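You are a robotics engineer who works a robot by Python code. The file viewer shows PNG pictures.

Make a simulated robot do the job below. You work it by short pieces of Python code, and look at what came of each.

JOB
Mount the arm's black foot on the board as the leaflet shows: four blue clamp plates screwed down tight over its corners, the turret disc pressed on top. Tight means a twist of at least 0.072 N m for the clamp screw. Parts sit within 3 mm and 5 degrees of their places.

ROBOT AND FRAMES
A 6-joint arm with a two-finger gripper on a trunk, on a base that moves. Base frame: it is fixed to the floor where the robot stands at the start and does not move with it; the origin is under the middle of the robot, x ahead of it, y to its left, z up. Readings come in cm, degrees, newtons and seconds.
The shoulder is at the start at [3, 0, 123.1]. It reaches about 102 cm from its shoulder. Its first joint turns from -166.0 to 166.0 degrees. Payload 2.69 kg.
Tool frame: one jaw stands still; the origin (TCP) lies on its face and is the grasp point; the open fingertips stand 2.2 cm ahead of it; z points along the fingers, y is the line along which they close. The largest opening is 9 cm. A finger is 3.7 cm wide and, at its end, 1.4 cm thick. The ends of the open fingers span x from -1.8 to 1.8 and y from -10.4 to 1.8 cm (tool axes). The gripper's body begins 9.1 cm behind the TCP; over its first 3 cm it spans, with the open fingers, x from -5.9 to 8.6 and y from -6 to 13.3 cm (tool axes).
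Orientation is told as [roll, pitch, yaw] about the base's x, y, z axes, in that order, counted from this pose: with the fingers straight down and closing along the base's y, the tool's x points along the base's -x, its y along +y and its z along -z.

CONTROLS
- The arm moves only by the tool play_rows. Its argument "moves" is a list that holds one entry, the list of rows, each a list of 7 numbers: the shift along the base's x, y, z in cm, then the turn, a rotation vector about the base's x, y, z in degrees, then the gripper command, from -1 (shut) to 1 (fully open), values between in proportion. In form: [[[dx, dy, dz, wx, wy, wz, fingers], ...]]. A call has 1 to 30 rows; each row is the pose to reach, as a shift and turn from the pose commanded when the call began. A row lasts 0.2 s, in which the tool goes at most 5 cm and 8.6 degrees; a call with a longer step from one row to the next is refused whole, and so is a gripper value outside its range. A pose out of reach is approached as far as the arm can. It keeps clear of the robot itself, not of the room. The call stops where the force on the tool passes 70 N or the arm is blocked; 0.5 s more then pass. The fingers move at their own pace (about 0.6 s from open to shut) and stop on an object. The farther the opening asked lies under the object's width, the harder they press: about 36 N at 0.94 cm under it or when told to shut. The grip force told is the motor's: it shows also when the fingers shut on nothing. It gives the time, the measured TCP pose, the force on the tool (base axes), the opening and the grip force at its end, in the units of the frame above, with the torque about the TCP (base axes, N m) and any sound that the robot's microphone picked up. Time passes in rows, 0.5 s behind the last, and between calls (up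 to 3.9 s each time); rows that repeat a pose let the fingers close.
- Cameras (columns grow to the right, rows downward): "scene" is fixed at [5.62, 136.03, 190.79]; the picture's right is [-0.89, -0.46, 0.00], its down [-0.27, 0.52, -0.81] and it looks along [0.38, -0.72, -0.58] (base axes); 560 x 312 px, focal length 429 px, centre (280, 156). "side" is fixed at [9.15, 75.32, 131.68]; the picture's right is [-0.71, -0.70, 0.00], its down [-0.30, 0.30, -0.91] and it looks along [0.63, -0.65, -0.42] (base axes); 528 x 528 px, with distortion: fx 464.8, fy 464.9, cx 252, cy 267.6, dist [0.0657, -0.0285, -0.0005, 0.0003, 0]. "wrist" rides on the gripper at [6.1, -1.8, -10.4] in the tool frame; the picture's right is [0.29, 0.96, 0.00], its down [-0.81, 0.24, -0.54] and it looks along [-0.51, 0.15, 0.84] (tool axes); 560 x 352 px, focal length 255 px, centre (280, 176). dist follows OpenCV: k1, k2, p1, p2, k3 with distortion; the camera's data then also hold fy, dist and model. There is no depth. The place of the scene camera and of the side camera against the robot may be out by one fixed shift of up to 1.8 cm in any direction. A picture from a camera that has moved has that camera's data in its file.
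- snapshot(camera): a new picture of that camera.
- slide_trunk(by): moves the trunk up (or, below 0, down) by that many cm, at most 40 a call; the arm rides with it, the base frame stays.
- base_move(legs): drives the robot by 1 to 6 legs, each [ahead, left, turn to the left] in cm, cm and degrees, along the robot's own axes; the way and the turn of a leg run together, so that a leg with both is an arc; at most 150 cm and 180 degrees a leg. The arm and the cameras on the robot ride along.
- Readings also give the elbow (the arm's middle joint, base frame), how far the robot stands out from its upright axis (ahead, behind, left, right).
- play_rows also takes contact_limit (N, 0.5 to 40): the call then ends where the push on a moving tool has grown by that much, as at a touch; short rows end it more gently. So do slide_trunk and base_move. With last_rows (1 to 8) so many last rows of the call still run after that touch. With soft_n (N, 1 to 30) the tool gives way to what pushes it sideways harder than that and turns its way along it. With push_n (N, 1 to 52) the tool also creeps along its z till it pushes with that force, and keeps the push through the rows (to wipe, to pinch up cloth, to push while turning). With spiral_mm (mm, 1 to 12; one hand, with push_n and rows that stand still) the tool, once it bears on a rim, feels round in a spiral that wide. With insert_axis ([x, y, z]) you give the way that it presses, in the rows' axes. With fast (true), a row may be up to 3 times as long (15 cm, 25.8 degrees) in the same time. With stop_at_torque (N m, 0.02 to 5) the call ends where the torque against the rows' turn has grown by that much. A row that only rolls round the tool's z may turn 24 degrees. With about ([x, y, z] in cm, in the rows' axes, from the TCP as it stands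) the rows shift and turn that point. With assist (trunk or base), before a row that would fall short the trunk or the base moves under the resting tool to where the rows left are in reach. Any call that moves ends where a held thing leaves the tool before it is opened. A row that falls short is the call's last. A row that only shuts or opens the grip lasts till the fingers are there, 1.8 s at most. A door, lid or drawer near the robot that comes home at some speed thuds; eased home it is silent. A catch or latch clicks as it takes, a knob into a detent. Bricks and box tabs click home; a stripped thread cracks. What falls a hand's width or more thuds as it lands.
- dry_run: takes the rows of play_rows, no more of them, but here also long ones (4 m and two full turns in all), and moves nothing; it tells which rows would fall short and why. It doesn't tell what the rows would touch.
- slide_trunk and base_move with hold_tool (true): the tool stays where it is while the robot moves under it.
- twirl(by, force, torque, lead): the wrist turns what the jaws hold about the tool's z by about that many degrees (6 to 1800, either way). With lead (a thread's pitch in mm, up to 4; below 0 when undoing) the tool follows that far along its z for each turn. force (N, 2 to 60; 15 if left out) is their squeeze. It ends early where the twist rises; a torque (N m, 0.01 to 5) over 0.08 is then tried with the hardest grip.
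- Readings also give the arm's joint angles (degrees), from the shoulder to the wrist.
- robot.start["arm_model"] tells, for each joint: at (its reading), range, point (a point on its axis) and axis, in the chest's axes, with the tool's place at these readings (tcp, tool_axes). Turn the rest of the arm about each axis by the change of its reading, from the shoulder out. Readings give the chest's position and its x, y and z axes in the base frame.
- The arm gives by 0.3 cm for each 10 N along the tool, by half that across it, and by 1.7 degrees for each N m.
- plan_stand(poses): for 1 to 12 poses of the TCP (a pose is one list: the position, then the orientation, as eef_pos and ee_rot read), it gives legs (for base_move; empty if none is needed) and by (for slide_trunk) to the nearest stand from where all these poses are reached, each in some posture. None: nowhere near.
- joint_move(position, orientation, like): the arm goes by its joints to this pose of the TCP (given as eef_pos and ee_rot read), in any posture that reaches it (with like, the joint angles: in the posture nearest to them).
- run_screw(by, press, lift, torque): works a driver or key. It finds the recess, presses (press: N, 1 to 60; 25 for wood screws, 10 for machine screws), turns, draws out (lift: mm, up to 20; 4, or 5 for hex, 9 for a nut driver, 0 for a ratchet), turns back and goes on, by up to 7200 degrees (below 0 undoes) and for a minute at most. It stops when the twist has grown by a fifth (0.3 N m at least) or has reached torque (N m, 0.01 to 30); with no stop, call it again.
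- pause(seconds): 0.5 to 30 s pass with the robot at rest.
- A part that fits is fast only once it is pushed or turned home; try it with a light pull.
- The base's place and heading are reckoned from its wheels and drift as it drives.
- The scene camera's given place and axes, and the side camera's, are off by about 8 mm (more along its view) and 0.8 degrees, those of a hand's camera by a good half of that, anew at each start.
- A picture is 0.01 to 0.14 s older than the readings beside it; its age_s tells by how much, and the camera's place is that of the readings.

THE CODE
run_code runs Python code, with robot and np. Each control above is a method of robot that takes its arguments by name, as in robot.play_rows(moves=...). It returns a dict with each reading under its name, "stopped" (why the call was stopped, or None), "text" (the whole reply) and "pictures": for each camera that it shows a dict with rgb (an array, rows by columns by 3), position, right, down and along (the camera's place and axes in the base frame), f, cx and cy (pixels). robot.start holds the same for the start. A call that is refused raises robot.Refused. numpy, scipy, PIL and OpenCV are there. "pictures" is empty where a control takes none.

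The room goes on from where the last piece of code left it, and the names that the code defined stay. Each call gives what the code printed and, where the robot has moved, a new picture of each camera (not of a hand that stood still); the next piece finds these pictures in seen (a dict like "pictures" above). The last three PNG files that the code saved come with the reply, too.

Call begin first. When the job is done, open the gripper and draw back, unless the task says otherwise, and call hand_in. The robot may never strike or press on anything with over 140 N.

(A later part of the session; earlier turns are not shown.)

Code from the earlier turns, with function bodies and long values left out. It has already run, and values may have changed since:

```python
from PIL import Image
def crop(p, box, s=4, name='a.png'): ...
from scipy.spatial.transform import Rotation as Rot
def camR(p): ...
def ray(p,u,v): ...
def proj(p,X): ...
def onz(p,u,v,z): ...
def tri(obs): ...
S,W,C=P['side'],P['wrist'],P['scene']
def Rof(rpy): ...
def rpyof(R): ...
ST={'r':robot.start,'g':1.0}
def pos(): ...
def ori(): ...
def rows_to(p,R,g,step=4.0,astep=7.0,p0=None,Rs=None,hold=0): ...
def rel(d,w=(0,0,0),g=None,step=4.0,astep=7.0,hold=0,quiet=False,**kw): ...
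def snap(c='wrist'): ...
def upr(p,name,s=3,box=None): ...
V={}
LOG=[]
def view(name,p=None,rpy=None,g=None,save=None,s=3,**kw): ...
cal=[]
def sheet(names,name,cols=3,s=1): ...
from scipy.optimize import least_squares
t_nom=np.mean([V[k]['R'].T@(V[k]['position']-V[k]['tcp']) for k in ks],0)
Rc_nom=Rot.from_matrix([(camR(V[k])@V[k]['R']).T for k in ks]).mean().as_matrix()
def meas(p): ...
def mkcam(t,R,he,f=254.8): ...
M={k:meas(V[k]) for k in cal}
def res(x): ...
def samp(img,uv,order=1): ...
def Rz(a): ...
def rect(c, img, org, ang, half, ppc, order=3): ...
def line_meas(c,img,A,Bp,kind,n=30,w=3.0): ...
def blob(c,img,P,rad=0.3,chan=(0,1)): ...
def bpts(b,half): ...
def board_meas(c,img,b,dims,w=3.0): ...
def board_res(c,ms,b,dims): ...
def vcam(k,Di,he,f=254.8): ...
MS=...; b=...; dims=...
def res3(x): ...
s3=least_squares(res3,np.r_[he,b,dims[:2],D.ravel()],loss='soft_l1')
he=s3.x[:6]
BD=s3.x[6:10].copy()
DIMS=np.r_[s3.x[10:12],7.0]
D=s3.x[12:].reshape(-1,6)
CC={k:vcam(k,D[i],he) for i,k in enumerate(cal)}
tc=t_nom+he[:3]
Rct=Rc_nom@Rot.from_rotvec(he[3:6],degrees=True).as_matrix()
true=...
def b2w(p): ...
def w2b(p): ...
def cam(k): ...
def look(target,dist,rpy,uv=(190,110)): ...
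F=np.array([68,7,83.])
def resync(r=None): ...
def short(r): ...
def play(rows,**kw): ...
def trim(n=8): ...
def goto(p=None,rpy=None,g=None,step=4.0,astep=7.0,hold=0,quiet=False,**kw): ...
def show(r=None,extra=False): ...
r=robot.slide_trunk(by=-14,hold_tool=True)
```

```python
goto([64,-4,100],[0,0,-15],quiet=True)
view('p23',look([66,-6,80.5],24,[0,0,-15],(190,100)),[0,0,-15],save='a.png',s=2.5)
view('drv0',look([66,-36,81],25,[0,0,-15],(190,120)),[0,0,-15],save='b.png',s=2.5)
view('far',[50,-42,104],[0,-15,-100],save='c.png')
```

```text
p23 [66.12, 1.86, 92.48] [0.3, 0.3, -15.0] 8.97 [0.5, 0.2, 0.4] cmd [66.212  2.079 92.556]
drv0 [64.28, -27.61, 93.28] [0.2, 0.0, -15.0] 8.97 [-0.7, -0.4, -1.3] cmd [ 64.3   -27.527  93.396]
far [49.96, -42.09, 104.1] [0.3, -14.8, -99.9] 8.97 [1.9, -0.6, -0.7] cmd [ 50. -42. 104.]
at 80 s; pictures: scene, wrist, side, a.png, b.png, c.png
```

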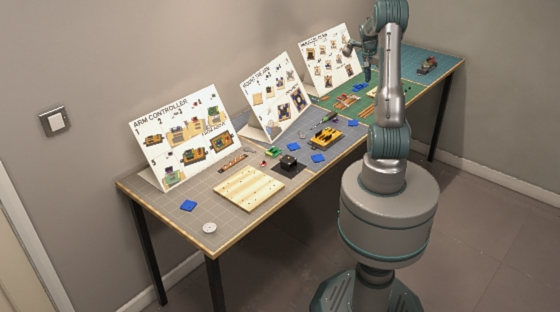

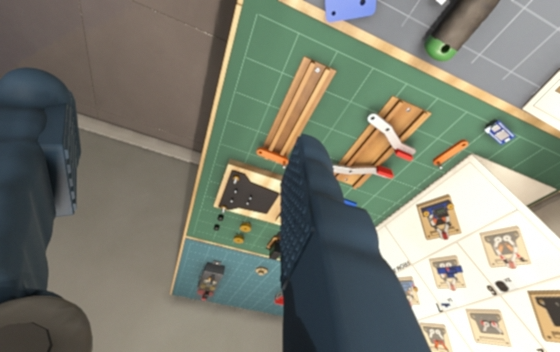

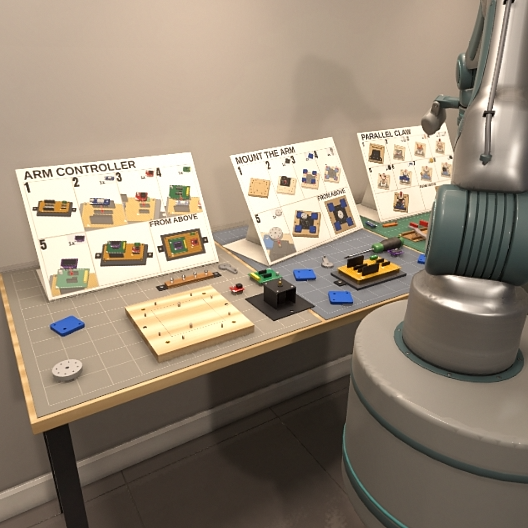

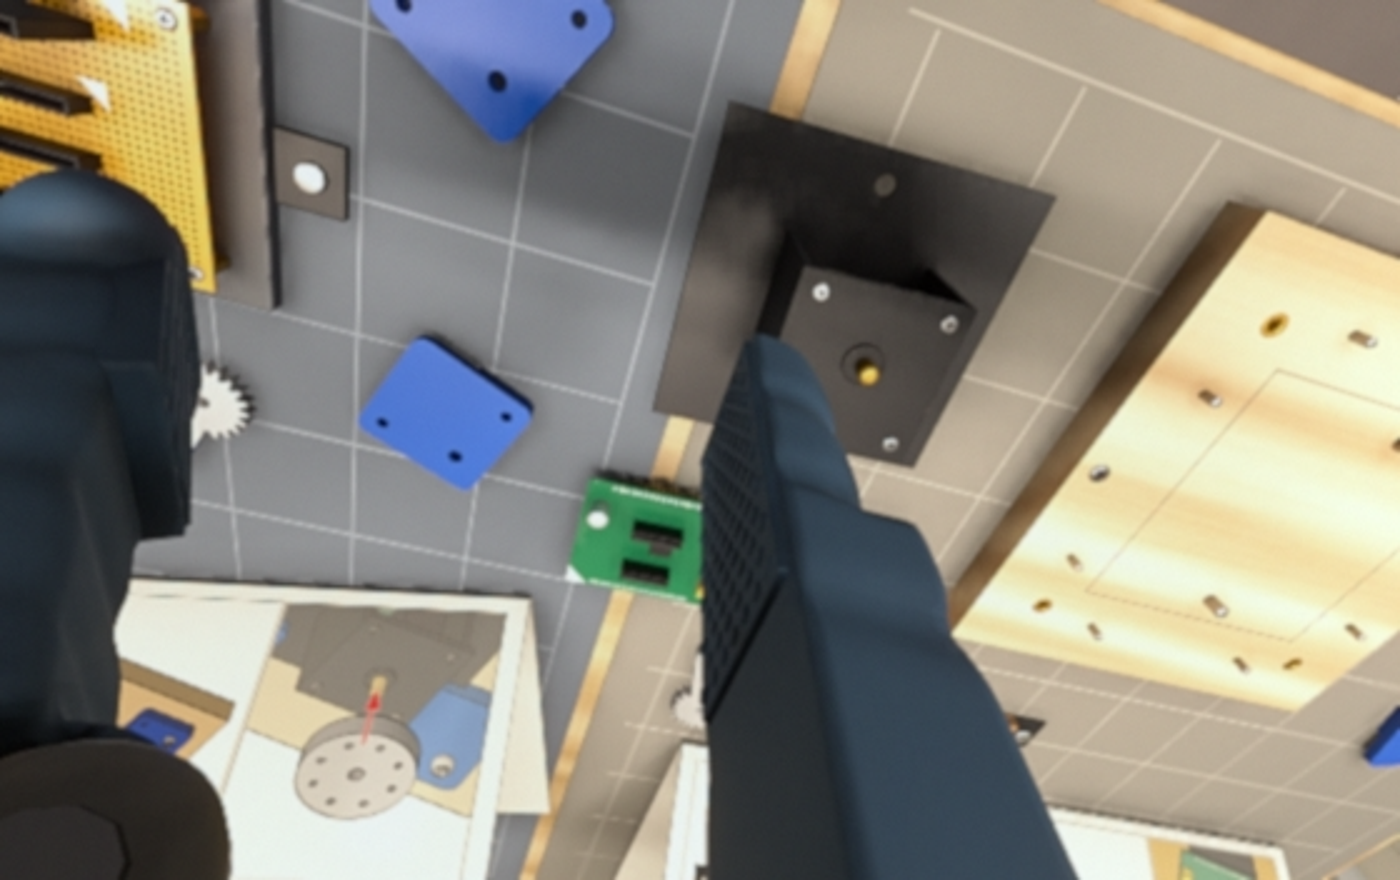

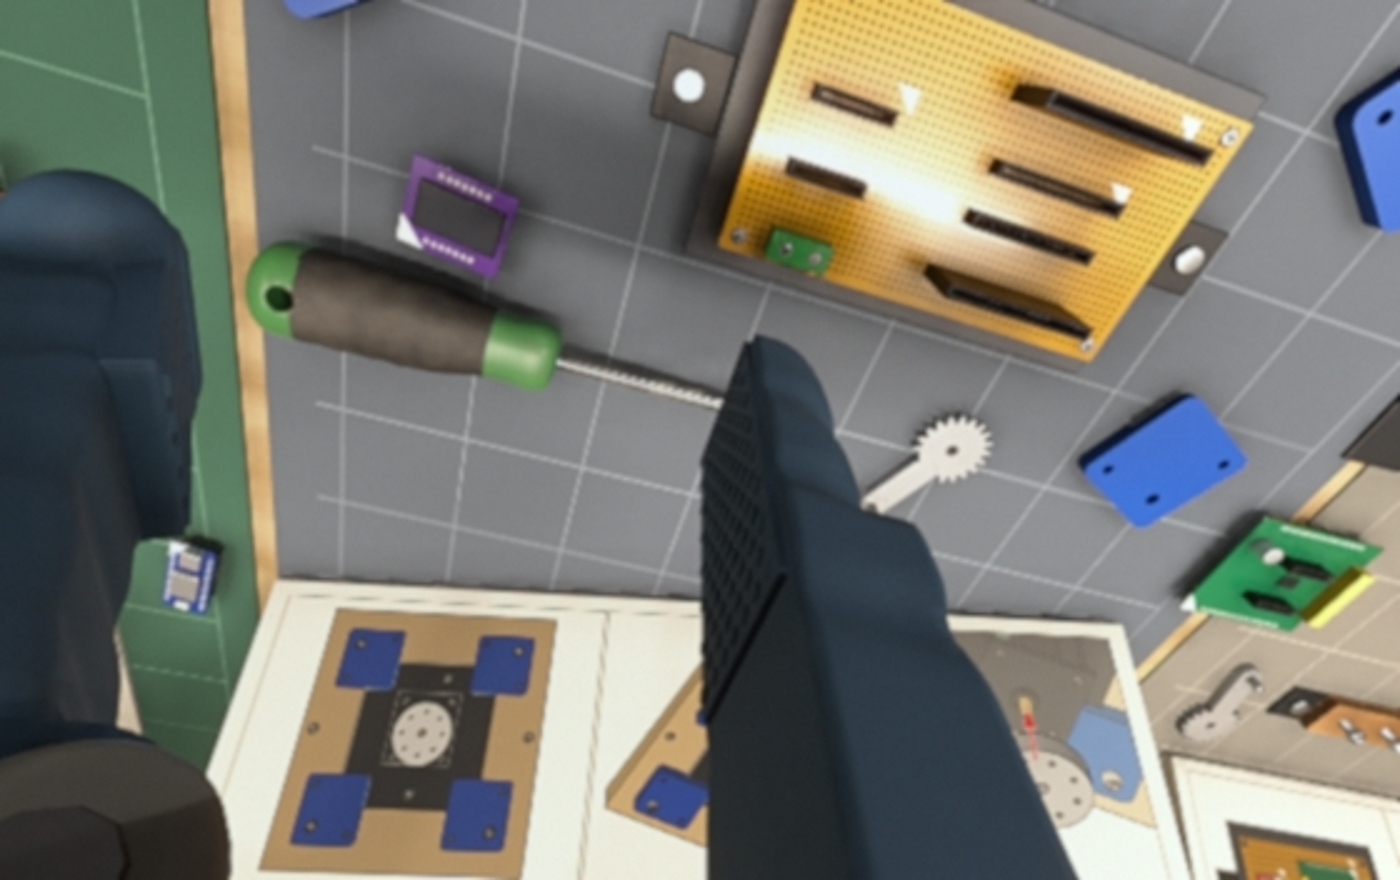

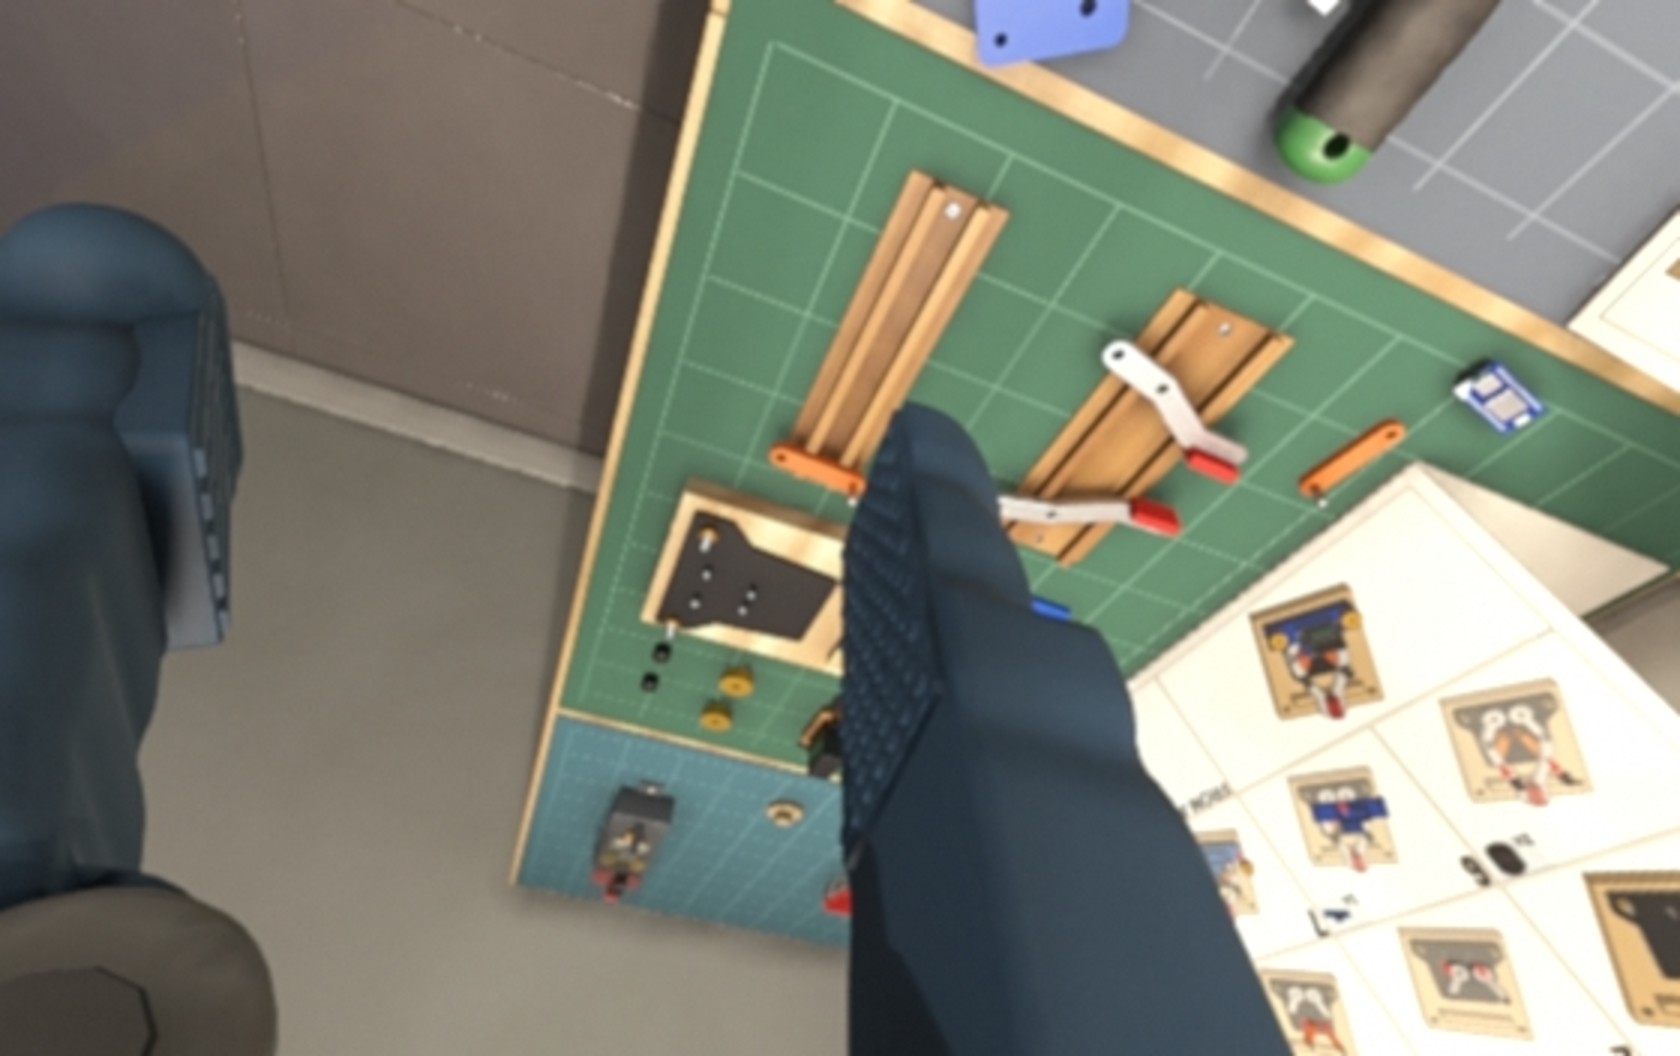

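```python
goto([62,-5,108],[0,0,-30],quiet=True)
goto([55,42,115],[0,0,-45],quiet=True)
Sx=-np.array(S['along']); Sz=np.array(S['down']); Sy=np.cross(Sz,Sx)
Rs=Rot.from_matrix(np.c_[Sx,Sy,Sz]).as_matrix()
tp=np.array(S['position'])+23*np.array(S['along'])+1.0*Sy+0.0*Sz
print(tp,rpyof(Rs))
print(robot.dry_run(moves=[rows_to(tp,Rs,1,p0=ST['cp'],Rs=ST['cR'])])['text'])
goto(tp,Rs)
GP={}
for g in [1,0.4,0.1,-0.1,-0.4,-0.8,-0.9,-1]:
    view('h%s'%g,g=g); GP[g]=(dict(snap('side')),ST['r']['grip_width'],ST['cp'].copy(),ST['cR'].copy())
ims=[np.array(Image.fromarray(GP[g][0]['rgb']).crop((200,60,500,360)).resize((600,600),Image.BICUBIC)) for g in [1,0.1,-0.1,-0.4,-0.8,-1]]
Image.fromarray(np.vstack([np.hstack(ims[:3]),np.hstack(ims[3:])])).save('a.png')
```

```text
[ 24.438  61.12  121.953] [ -0.001  25.017 -45.635]
every row is in reach
t 88.8 pos [24.64, 61.48, 121.93] rot [0.2, 24.7, -45.7] F [-0.3, -0.1, -0.2] T [-0.08, 0.02, 0.0] w 8.97 gf 0.0 stop None
h1 [24.69, 61.26, 121.87] [0.3, 24.9, -45.7] 8.97 [0.3, 0.0, 0.4] cmd [ 24.438  61.12  121.953]
h0.4 [24.7, 61.25, 121.86] [0.1, 24.9, -45.7] 6.29 [-0.9, 0.4, 1.0] cmd [ 24.438  61.12  121.953]
h0.1 [24.72, 61.24, 121.84] [0.0, 24.9, -45.7] 4.95 [-0.2, 0.7, 0.1] cmd [ 24.438  61.12  121.953]
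h-0.1 [24.71, 61.29, 121.89] [0.0, 24.8, -45.7] 4.09 [0.6, 0.2, 0.1] cmd [ 24.438  61.12  121.953]
h-0.4 [24.73, 61.27, 121.88] [0.0, 24.7, -45.8] 2.66 [-0.3, -0.8, -0.5] cmd [ 24.438  61.12  121.953]
h-0.8 [24.78, 61.27, 122.02] [-0.1, 24.7, -45.8] 0.96 [0.2, -0.1, 1.2] cmd [ 24.438  61.12  121.953]
h-0.9 [24.75, 61.26, 122.05] [0.2, 25.0, -45.7] 0.45 [0.7, 0.3, 0.0] cmd [ 24.438  61.12  121.953]
h-1 [24.77, 61.25, 122.03] [0.1, 25.0, -45.7] 0.0 [0.6, 0.6, -0.5] cmd [ 24.438  61.12  121.953]
at 96 s; pictures: scene, wrist, side, a.png
```

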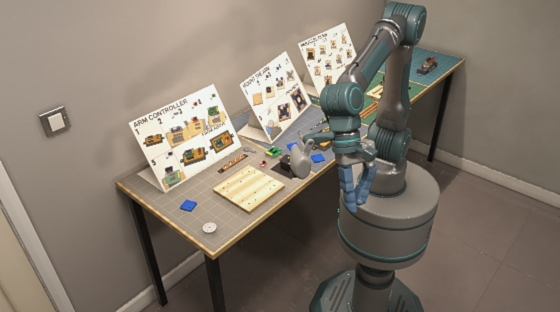

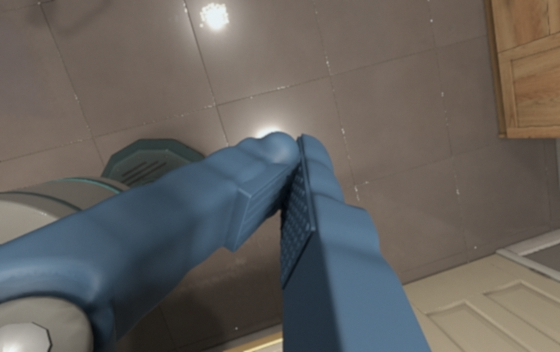

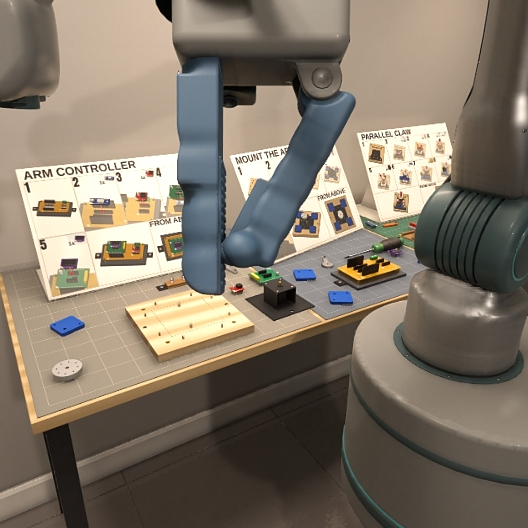

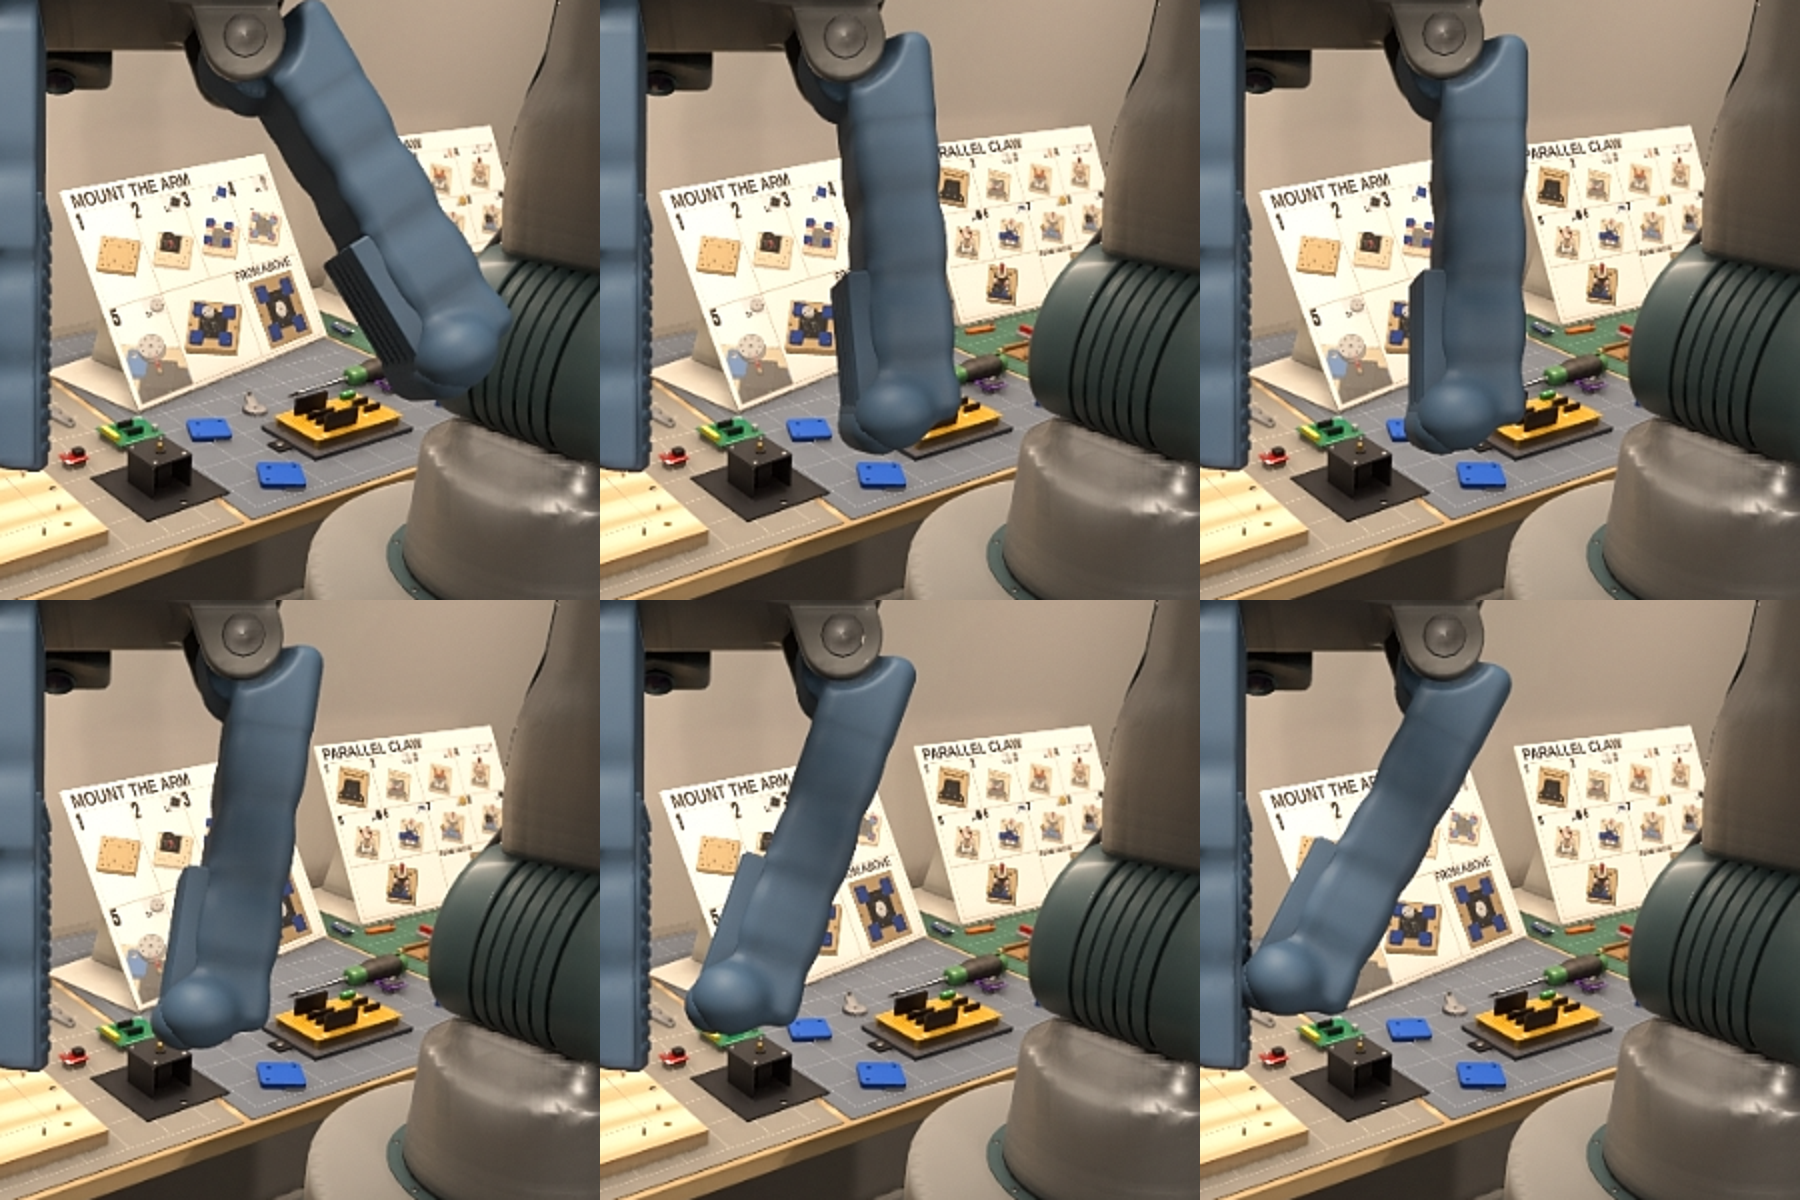

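```python
def sidecrop(s,box,sc): return np.array(Image.fromarray(s['rgb']).crop(box).resize((int((box[2]-box[0])*sc),int((box[3]-box[1])*sc)),Image.BICUBIC))
GQ={}
for a,g in [(45,0),(90,-1),(135,0),(-45,0),(-90,0)]:
    R=Rs@Rot.from_euler('z',a,degrees=True).as_matrix()
    d=robot.dry_run(moves=[rows_to(tp,R,1,p0=ST['cp'],Rs=ST['cR'])])['text']; print(a,d)
    if a==-45: goto(tp,Rs,quiet=True)
    if 'every row' in d or a==-45:
        goto(tp,R,g=g,quiet=True,hold=2); GQ[a]=(dict(snap('side')),ST['r']['grip_width'],ST['cp'].copy(),ST['cR'].copy())
goto(tp,Rs,g=-1,quiet=True)
ims=[sidecrop(GP[-0.8][0],(160,160,340,340),3.3)]+[sidecrop(GQ[a][0],(160,160,340,340),3.3) for a in GQ]
while len(ims)<6: ims.append(ims[0]*0)
Image.fromarray(np.vstack([np.hstack(ims[:3]),np.hstack(ims[3:])])).save('a.png')
```

```text
45 every row is in reach
90 would fall short: row 2, 3, 4, 5, 6, 7 (row 2: joint 6 at its end (1 is at the shoulder); short by 0.1 cm and 6.0 degrees; another posture of the arm reaches the last pose; with assist the robot looks for a place from which the rows are in reach)
135 would fall short: row 2, 3, 4, 5, 6, 7, 8, 9, 10, 11, 12, 13 (row 2: joint 6 at its end (1 is at the shoulder); short by 0.1 cm and 7.0 degrees; another posture of the arm reaches the last pose; with assist the robot looks for a place from which the rows are in reach)
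-45 every row is in reach
-90 every row is in reach
at 107 s; pictures: scene, wrist, side, a.png
```

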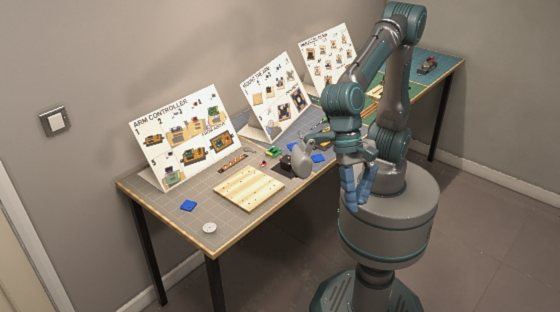

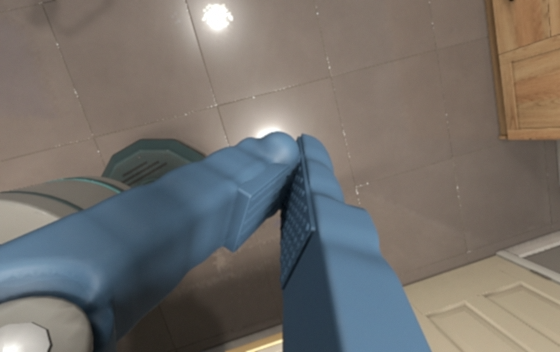

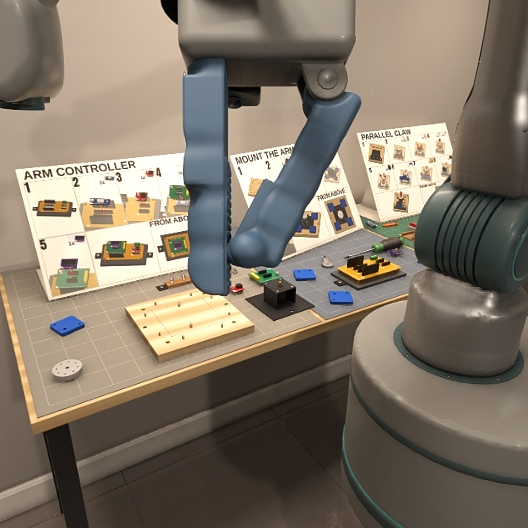

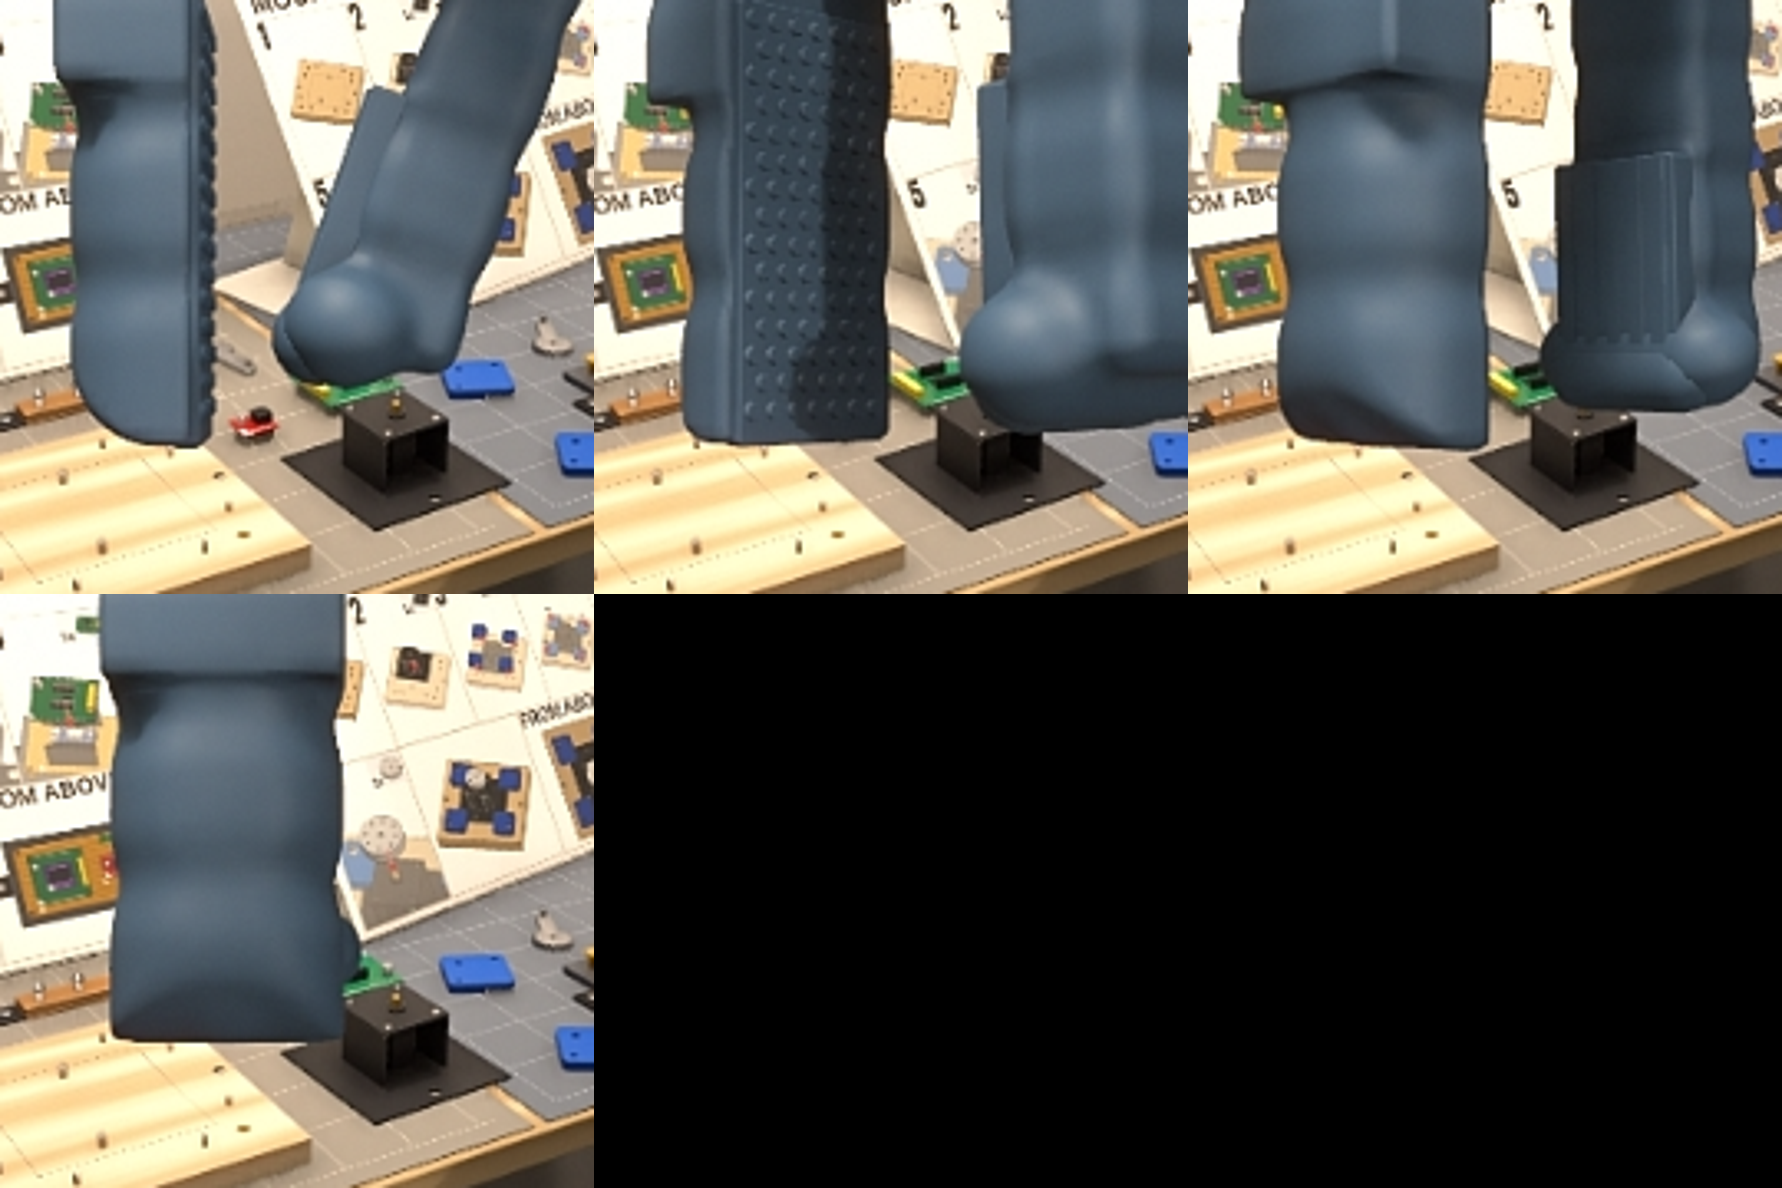

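```python
goto([55,42,115],[0,0,-45],g=1,quiet=True)
goto([72,30,98],[0,0,-15],quiet=True)
def bfit(k,w=3.0,verbose=True,c0=None):
    # camera pose of view k refined on the board's marks
    t,R=meas(V[k]); d=np.zeros(6)
    def c_(d): return mkcam(t+d[:3],Rot.from_rotvec(d[3:],degrees=True).as_matrix()@R,he)
    for it in range(3):
        ms=board_meas(c_(d),V[k]['rgb'],BD,DIMS,w=w if it==0 else 2.0)
        s=least_squares(lambda d:np.r_[board_res(c_(d),ms,BD,DIMS),d[:3]/0.1,d[3:]/0.2],d,loss='soft_l1'); d=s.x
    CC[k]=c_(d); V[k]['t']=t+d[:3]; V[k]['Rt']=Rot.from_rotvec(d[3:],degrees=True).as_matrix()@R
    if verbose: print('bfit',k,d,'n',len(s.fun)-6,'rms',round(float(np.std(s.fun)),2),'true-cmd',V[k]['t']-V[k]['cp'],Rot.from_matrix(V[k]['Rt']@V[k]['cR'].T).as_rotvec(degrees=True))
    return CC[k]
view('b2',look(BD[:3],22,[0,0,-15],(200,120)),[0,0,-15]); bfit('b2'); print(trim(3))
for k in ['f1','f3','f4','p23']: bfit(k)
# screws from two old views
print([tri([(CC['c4'],u1-560,v1-352),(CC['c12'],u2,v2-1408)]) for (u1,v1),(u2,v2) in [((999,439),(161,1653)),((999,528),(96,1627))]])
print('leaflet corner',tri([(CC['c4'],1051-560,558-352),(CC['c1'],728-560,236)]), tri([(CC['c2'],1645-1120,217),(CC['c8'],1279-1120,1023-704)]))
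print('disc',tri([(CC['c0'],493.5,165),(CC['c9'],202,1346-1056),(CC['c6'],454.5,889-704)]))
```

```text
b2 [75.09, 33.02, 91.95] [0.0, -0.2, -14.9] 8.93 [0.1, 0.5, 1.1] cmd [74.842 33.01  91.903]
bfit b2 [ 0.002  0.011 -0.007 -0.064  0.022  0.075] n 177 rms 0.28 true-cmd [ 0.184  0.015 -0.017] [-0.128 -0.133  0.256]
None
bfit f1 [-0.106 -0.068 -0.029  0.141  0.017  0.037] n 155 rms 0.26 true-cmd [-0.251 -0.153 -0.266] [ 0.188 -0.202  0.092]
bfit f3 [ 0.007  0.004  0.121 -0.138 -0.038 -0.154] n 129 rms 0.35 true-cmd [-0.051 -0.005  0.05 ] [-0.177  0.078 -0.081]
bfit f4 [-0.022  0.039  0.013 -0.123 -0.009  0.017] n 148 rms 0.34 true-cmd [-1.419 -7.324  2.662] [-16.087  27.98   82.543]
bfit p23 [-0.1    0.011  0.002  0.034  0.03   0.021] n 127 rms 0.38 true-cmd [-0.177 -0.172 -0.113] [0.418 0.199 0.044]
[(array([91.56 , 18.37 , 81.606]), array([0.025, 0.025])), (array([89.122,  9.852, 81.96 ]), array([0.13, 0.13]))]
leaflet corner (array([93.469,  1.399, 80.564]), array([0.123, 0.123])) (array([105.582,  42.615,  80.051]), array([0.106, 0.106]))
disc (array([77.407, 50.785, 81.471]), array([0.013, 0.004, 0.015]))
at 113 s; pictures: scene, wrist, side
```

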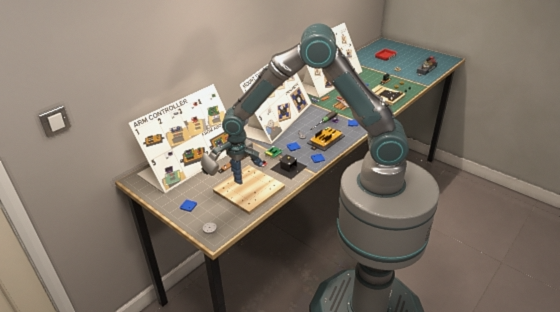

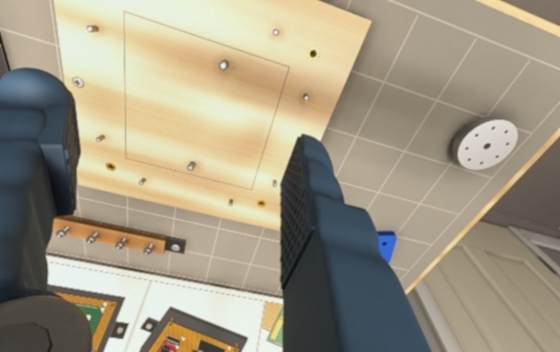

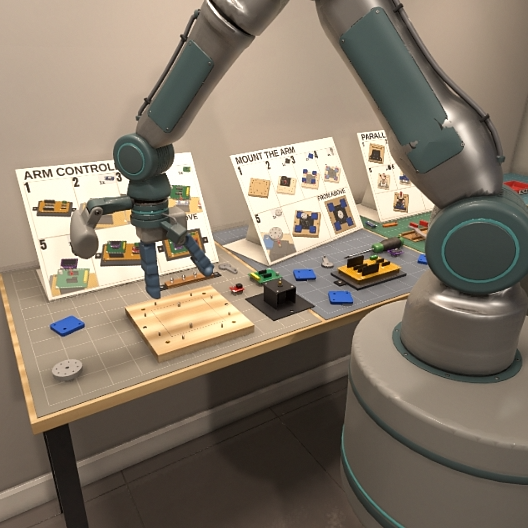

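```python
def play(rows,**kw):
    r=robot.play_rows(moves=[rows],**kw); ST['r']=r; ST['g']=rows[-1][6]
    if r['stopped'] or short(r) or any(k in kw for k in ('push_n','soft_n','about','assist')):
        resync()
        if short(r): print('SHORT',[v for k,v in r.items() if 'out of reach' in k])
    else:
        ST['cp']=ST['cp']+np.array(rows[-1][:3]); ST['cR']=Rot.from_rotvec(rows[-1][3:6],degrees=True).as_matrix()@ST['cR']
        if np.linalg.norm(r['wrist_force'])<3:
            LOG.append(np.r_[pos()-ST['cp'],Rot.from_matrix(ori()@ST['cR'].T).as_rotvec(degrees=True)])
    return r
def bsync(k):
    ST['cp']=V[k]['t'].copy(); ST['cR']=V[k]['Rt'].copy(); LOG.clear()
bsync('b2')
SC=np.array([90.3,14.1,81.8])
def zoom(k,P,half=40,s=7):
    u=proj(cam(k),P)[0]; x,y=int(u[0]),int(u[1])
    return np.array(Image.fromarray(V[k]['rgb']).crop((x-half,y-half,x+half,y+half)).resize((2*half*s,2*half*s),Image.BICUBIC))
for n,rpy,d,uv in [('s0',[0,0,-15],16,(190,110)),('s1',[0,-45,-15],17,(190,130)),('s2',[0,0,-105],17,(200,100)),('s3',[0,0,75],17,(200,100))]:
    t=look(SC,d,rpy,uv); R=Rof(rpy)
    print(n,t,'tip',t+R@[0,0,2.2],'thumb',t+R@[0,-10,1],'cam2',t+R@[0,13,-9])
```

```text
s0 [92.102 19.709 86.384] tip [92.102 19.709 84.184] thumb [89.514 10.05  85.384] cam2 [95.466 32.267 95.384]
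s1 [87.563 20.902 84.54 ] tip [89.065 20.499 82.984] thumb [85.657 11.06  83.833] cam2 [84.78  35.106 90.904]
s2 [95.639 12.066 87.639] tip [95.639 12.066 85.439] thumb [85.98  14.654 86.639] cam2 [108.196   8.701  96.639]
s3 [84.961 16.134 87.639] tip [84.961 16.134 85.439] thumb [94.62  13.546 86.639] cam2 [72.404 19.499 96.639]
at 113 s; pictures: none, as the robot has not moved
```

```python
def boxpts(lo,hi,st=1.0):
    ax=[np.linspace(l,h,max(2,int(np.ceil((h-l)/st))+1)) for l,h in zip(lo,hi)]
    G=np.stack(np.meshgrid(*ax,indexing='ij'),-1).reshape(-1,3)
    m=np.zeros(len(G),bool)
    for i in range(3): m|=np.isclose(G[:,i],lo[i])|np.isclose(G[:,i],hi[i])
    return G[m]
PIV=np.array([-4.9,-8.0]); LT=8.9; RT=0.95
def thumbc(w):
    yc=-(w+RT); return np.array([yc,PIV[1]+np.sqrt(LT**2-(yc-PIV[0])**2)])
def gparts(w):
    c=thumbc(w); e=(c-PIV)/LT; n=np.array([e[1],-e[0]])   # n toward the fixed jaw
    th=np.array([[x,*(PIV+e*s_+n*o)] for x in(-1.8,0,1.8) for s_ in np.linspace(0,LT,9) for o in(-1.7,0,0.6)])
    cap=np.array([[sx*0.9+RT*np.sin(b_)*sx,c[0]+RT*np.cos(b_)*np.cos(a),c[1]+RT*np.cos(b_)*np.sin(a)] for sx in(-1,1) for b_ in np.radians([0,30,60,90]) for a in np.radians(np.arange(0,360,20))])
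    return dict(fix=np.vstack([boxpts([-1.8,0,-9],[1.8,1.8,1.4],0.9),boxpts([-1.8,0,1.4],[1.8,0.8,2.2],0.9)]),thumb=np.vstack([th,cap]),
      body=boxpts([-5.9,-6.3,-15],[4.5,3.5,-9.1],1.5),wcam=boxpts([4,-4.5,-14.5],[8.6,1,-9.1],1.5),cam2=boxpts([-5.9,6,-19],[5.9,13.5,-9.1],1.5),wrist=boxpts([-5.5,-5.5,-29],[5.5,5.5,-15],2))
ZT=80.15
def leaf_d(P,a,b_):
    a=np.array(a);b_=np.array(b_);u=(b_-a)/np.linalg.norm(b_-a);nb=np.array([u[1],-u[0]])  # nb: backwards
    s_=(P[:,:2]-a)@u; d=(P[:,:2]-a)@nb; h=P[:,2]-ZT
    front=-(d*0.88-h*0.47); L=np.linalg.norm(b_-a)
    return np.max([front,-s_,s_-L,h-29,d-22],0)
def obox(P,c,ang,half,top):
    q=abs((P-np.r_[c[:2],0])@Rz(ang))[:,:2]-half; q=np.c_[q,P[:,2]-top]
    return np.linalg.norm(np.clip(q,0,None),axis=1)+np.minimum(q.max(1),0)
OB={'leafL':lambda P:leaf_d(P,[93.5,1.4],[105.6,42.6]),'leafM':lambda P:leaf_d(P,[79.6,-48.5],[82,-5.6]),'leafR':lambda P:leaf_d(P,[66,-104],[76,-62]),
 'table':lambda P:obox(P,np.array([72,-45.]),-15.1,np.array([29,103.]),ZT),'board':lambda P:obox(P,BD,BD[3],np.array([10,10]),BD[2]),
 'foot':lambda P:obox(P,np.array([66.6,7.]),-15,np.array([2.9,2.9]),85.5),'pcb':lambda P:obox(P,np.array([60.5,-20.]),-15,np.array([5,7.5]),83.8),
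 'green':lambda P:obox(P,np.array([79.5,0.]),-15,np.array([3,3.5]),82.2),'strip':lambda P:obox(P,np.array([90.3,14.1]),-16,np.array([1,6]),80.9)}
def clear(t,R,w=9,skip=(),top=3,pr=True):
    R=np.array(R) if np.shape(R)==(3,3) else Rof(R); out=[]
    for pn,P in gparts(w).items():
        Pw=np.array(t)+P@R.T
        for on,f in OB.items():
            if on not in skip: out.append((round(float(f(Pw).min()),2),pn,on))
    out.sort()
    if pr: print('clear',out[:top])
    return out[0][0]
for n,rpy,d,uv in [('s0',[0,0,-15],16,(190,110)),('s1',[0,-40,-15],19,(190,125)),('s3',[0,0,75],17,(200,100))]:
    t=look(SC,d,rpy,uv)
    if clear(t,rpy)>1:
        goto(t+[0,0,4],rpy,quiet=True); view(n,t,rpy); rel([0,0,4],quiet=True)
Image.fromarray(np.hstack([zoom(k,SC,100,3) for k in['s0','s1','s3']])).save('a.png')
```

```text
clear [(3.28, 'fix', 'strip'), (4.03, 'fix', 'table'), (5.22, 'thumb', 'strip')]
s0 [91.62, 20.22, 86.25] [0.3, 0.1, -15.2] 8.93 [-0.6, 0.9, -0.4] cmd [92.102 19.709 86.384]
clear [(1.98, 'fix', 'board'), (3.0, 'fix', 'table'), (3.29, 'thumb', 'board')]
s1 [86.59, 21.89, 85.99] [0.2, -39.7, -15.1] 8.93 [-1.0, -0.4, 0.3] cmd [86.355 21.739 85.996]
clear [(3.59, 'fix', 'board'), (4.99, 'thumb', 'leafL'), (5.29, 'fix', 'table')]
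SHORT ["row 5 (row 5: the arm can't take that pose from this posture; short by 0.3 cm and 5.0 degrees)"]
t 122.6 pos [85.97, 19.95, 90.35] rot [-7.5, -28.4, 15.5] F [0.2, -0.5, 0.3] T [0.02, 0.04, -0.01] w 8.93 gf 0.1 stop None
   | out of reach, approached as far as the arm can: row 5 (row 5: the arm can't take that pose from this posture; short by 0.3 cm and 5.0 degrees)
Traceback (most recent call last):
  File "code23", line 42, in <module>
    goto(t+[0,0,4],rpy,quiet=True); view(n,t,rpy); rel([0,0,4],quiet=True)
    ~~~~^^^^^^^^^^^^^^^^^^^^^^^^^^
  File "code17", line 37, in goto
    if (short(r) or r['stopped']) and not kw: raise RuntimeError('move ended early')
                                              ^^^^^^^^^^^^^^^^^^^^^^^^^^^^^^^^^^^^^^
RuntimeError: move ended early
at 123 s; pictures: scene, wrist, side
```

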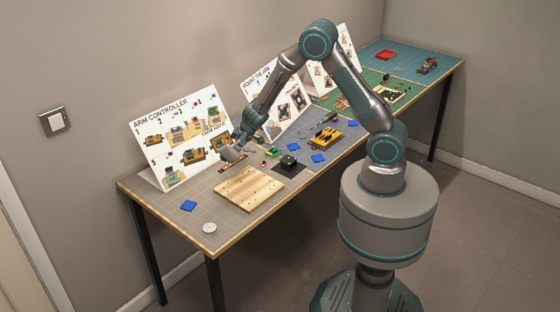

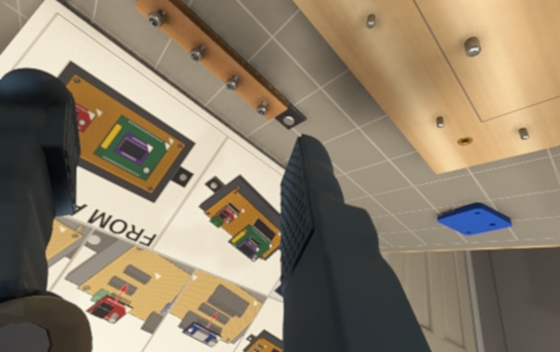

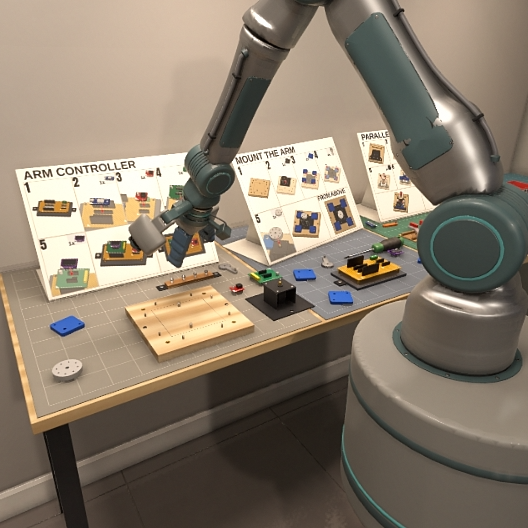

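```python
AM=robot.start['arm_model']; JI=[0,1,3,4,5,6]
def fk(q,r=None):
    r=r or ST['r']; Rm=np.eye(3); t=np.zeros(3); pts=[]
    for i in JI:
        a=np.array(AM['axis'][i]); a/=np.linalg.norm(a); p=np.array(AM['point'][i]); pts.append(Rm@p+t)
        Ri=Rot.from_rotvec(a*(q[i]-AM['at'][i]),degrees=True).as_matrix(); t=t+Rm@(p-Ri@p); Rm=Rm@Ri
    Cx=np.array(r['chest axes']).T; c0=np.array(r['chest position'])
    return c0+Cx@(Rm@np.array(AM['tcp'])+t), Cx@Rm@np.array(AM['tool_axes']).T, c0+np.array(pts)@Cx.T
def ik(t,R,q0,dz=0):
    R=np.array(R) if np.shape(R)==(3,3) else Rof(R); q0=np.array(q0,float); t=np.array(t,float)-[0,0,dz]
    def full(x): q=np.zeros(7); q[JI]=x; return q
    def f(x):
        p,Rr,_=fk(full(x)); return np.r_[p-t,0.3*Rot.from_matrix(Rr@R.T).as_rotvec(degrees=True),1e-4*(x-q0[JI])]
    s=least_squares(f,q0[JI]); return full(s.x),np.linalg.norm(s.fun[:6])
def qnow(): return np.array(ST['r']['joint angles'],float)
print(qnow(),fk(qnow())[0],pos())
for k in ['s0','s1','b2','c4','c9','far']: print(k,V[k]['q'],meas(V[k])[0],V[k]['tcp'],V[k]['cp'])
bfit('s0');bfit('s1')
Image.fromarray(np.hstack([zoom(k,SC,100,4) for k in['s0','s1']])).save('a.png')
```

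```text
[ -7.7  31.5   0.  118.  -72.2   4.   65.4] [85.761 20.215 90.673] [85.97 19.95 90.35]
s0 [-5.6, 49.8, 0.0, 82.0, 0.5, 48.0, 20.5] [91.603 20.229 86.236] [91.62 20.22 86.25] [92.102 19.709 86.384]
s1 [-15.3, 39.3, 0.0, 120.1, -128.0, 24.0, 154.8] [86.581 21.926 85.944] [86.59 21.89 85.99] [86.355 21.739 85.996]
b2 [-22.2, 30.4, 0.0, 109.7, -0.2, 39.5, 37.2] [75.024 33.015 91.893] [75.09 33.02 91.95] [74.842 33.01  91.903]
c4 [-10.7, 45.8, 0.0, 105.9, 1.0, 27.9, 149.8] [80.06  23.787 93.45 ] [80.1  23.78 93.5 ] [80.3 23.6 93.5]
c9 [-18.7, 41.2, 0.0, 125.2, -0.5, 13.4, -55.9] [67.947 27.285 91.55 ] [67.91 27.29 91.65] [68.3 27.1 91.7]
far [64.9, 25.3, 0.0, 97.5, -11.6, 45.2, 42.4] [ 49.914 -42.151 104.073] [ 49.96 -42.09 104.1 ] [ 50. -42. 104.]
bfit s0 [0. 0. 0. 0. 0. 0.] n 0 rms 0.0 true-cmd [-0.498  0.52  -0.148] [ 0.308  0.073 -0.163]
bfit s1 [-0.127  0.022 -0.057 -0.055  0.012  0.046] n 34 rms 0.26 true-cmd [ 0.098  0.208 -0.109] [0.189 0.253 0.094]
at 123 s; pictures: a.png
```

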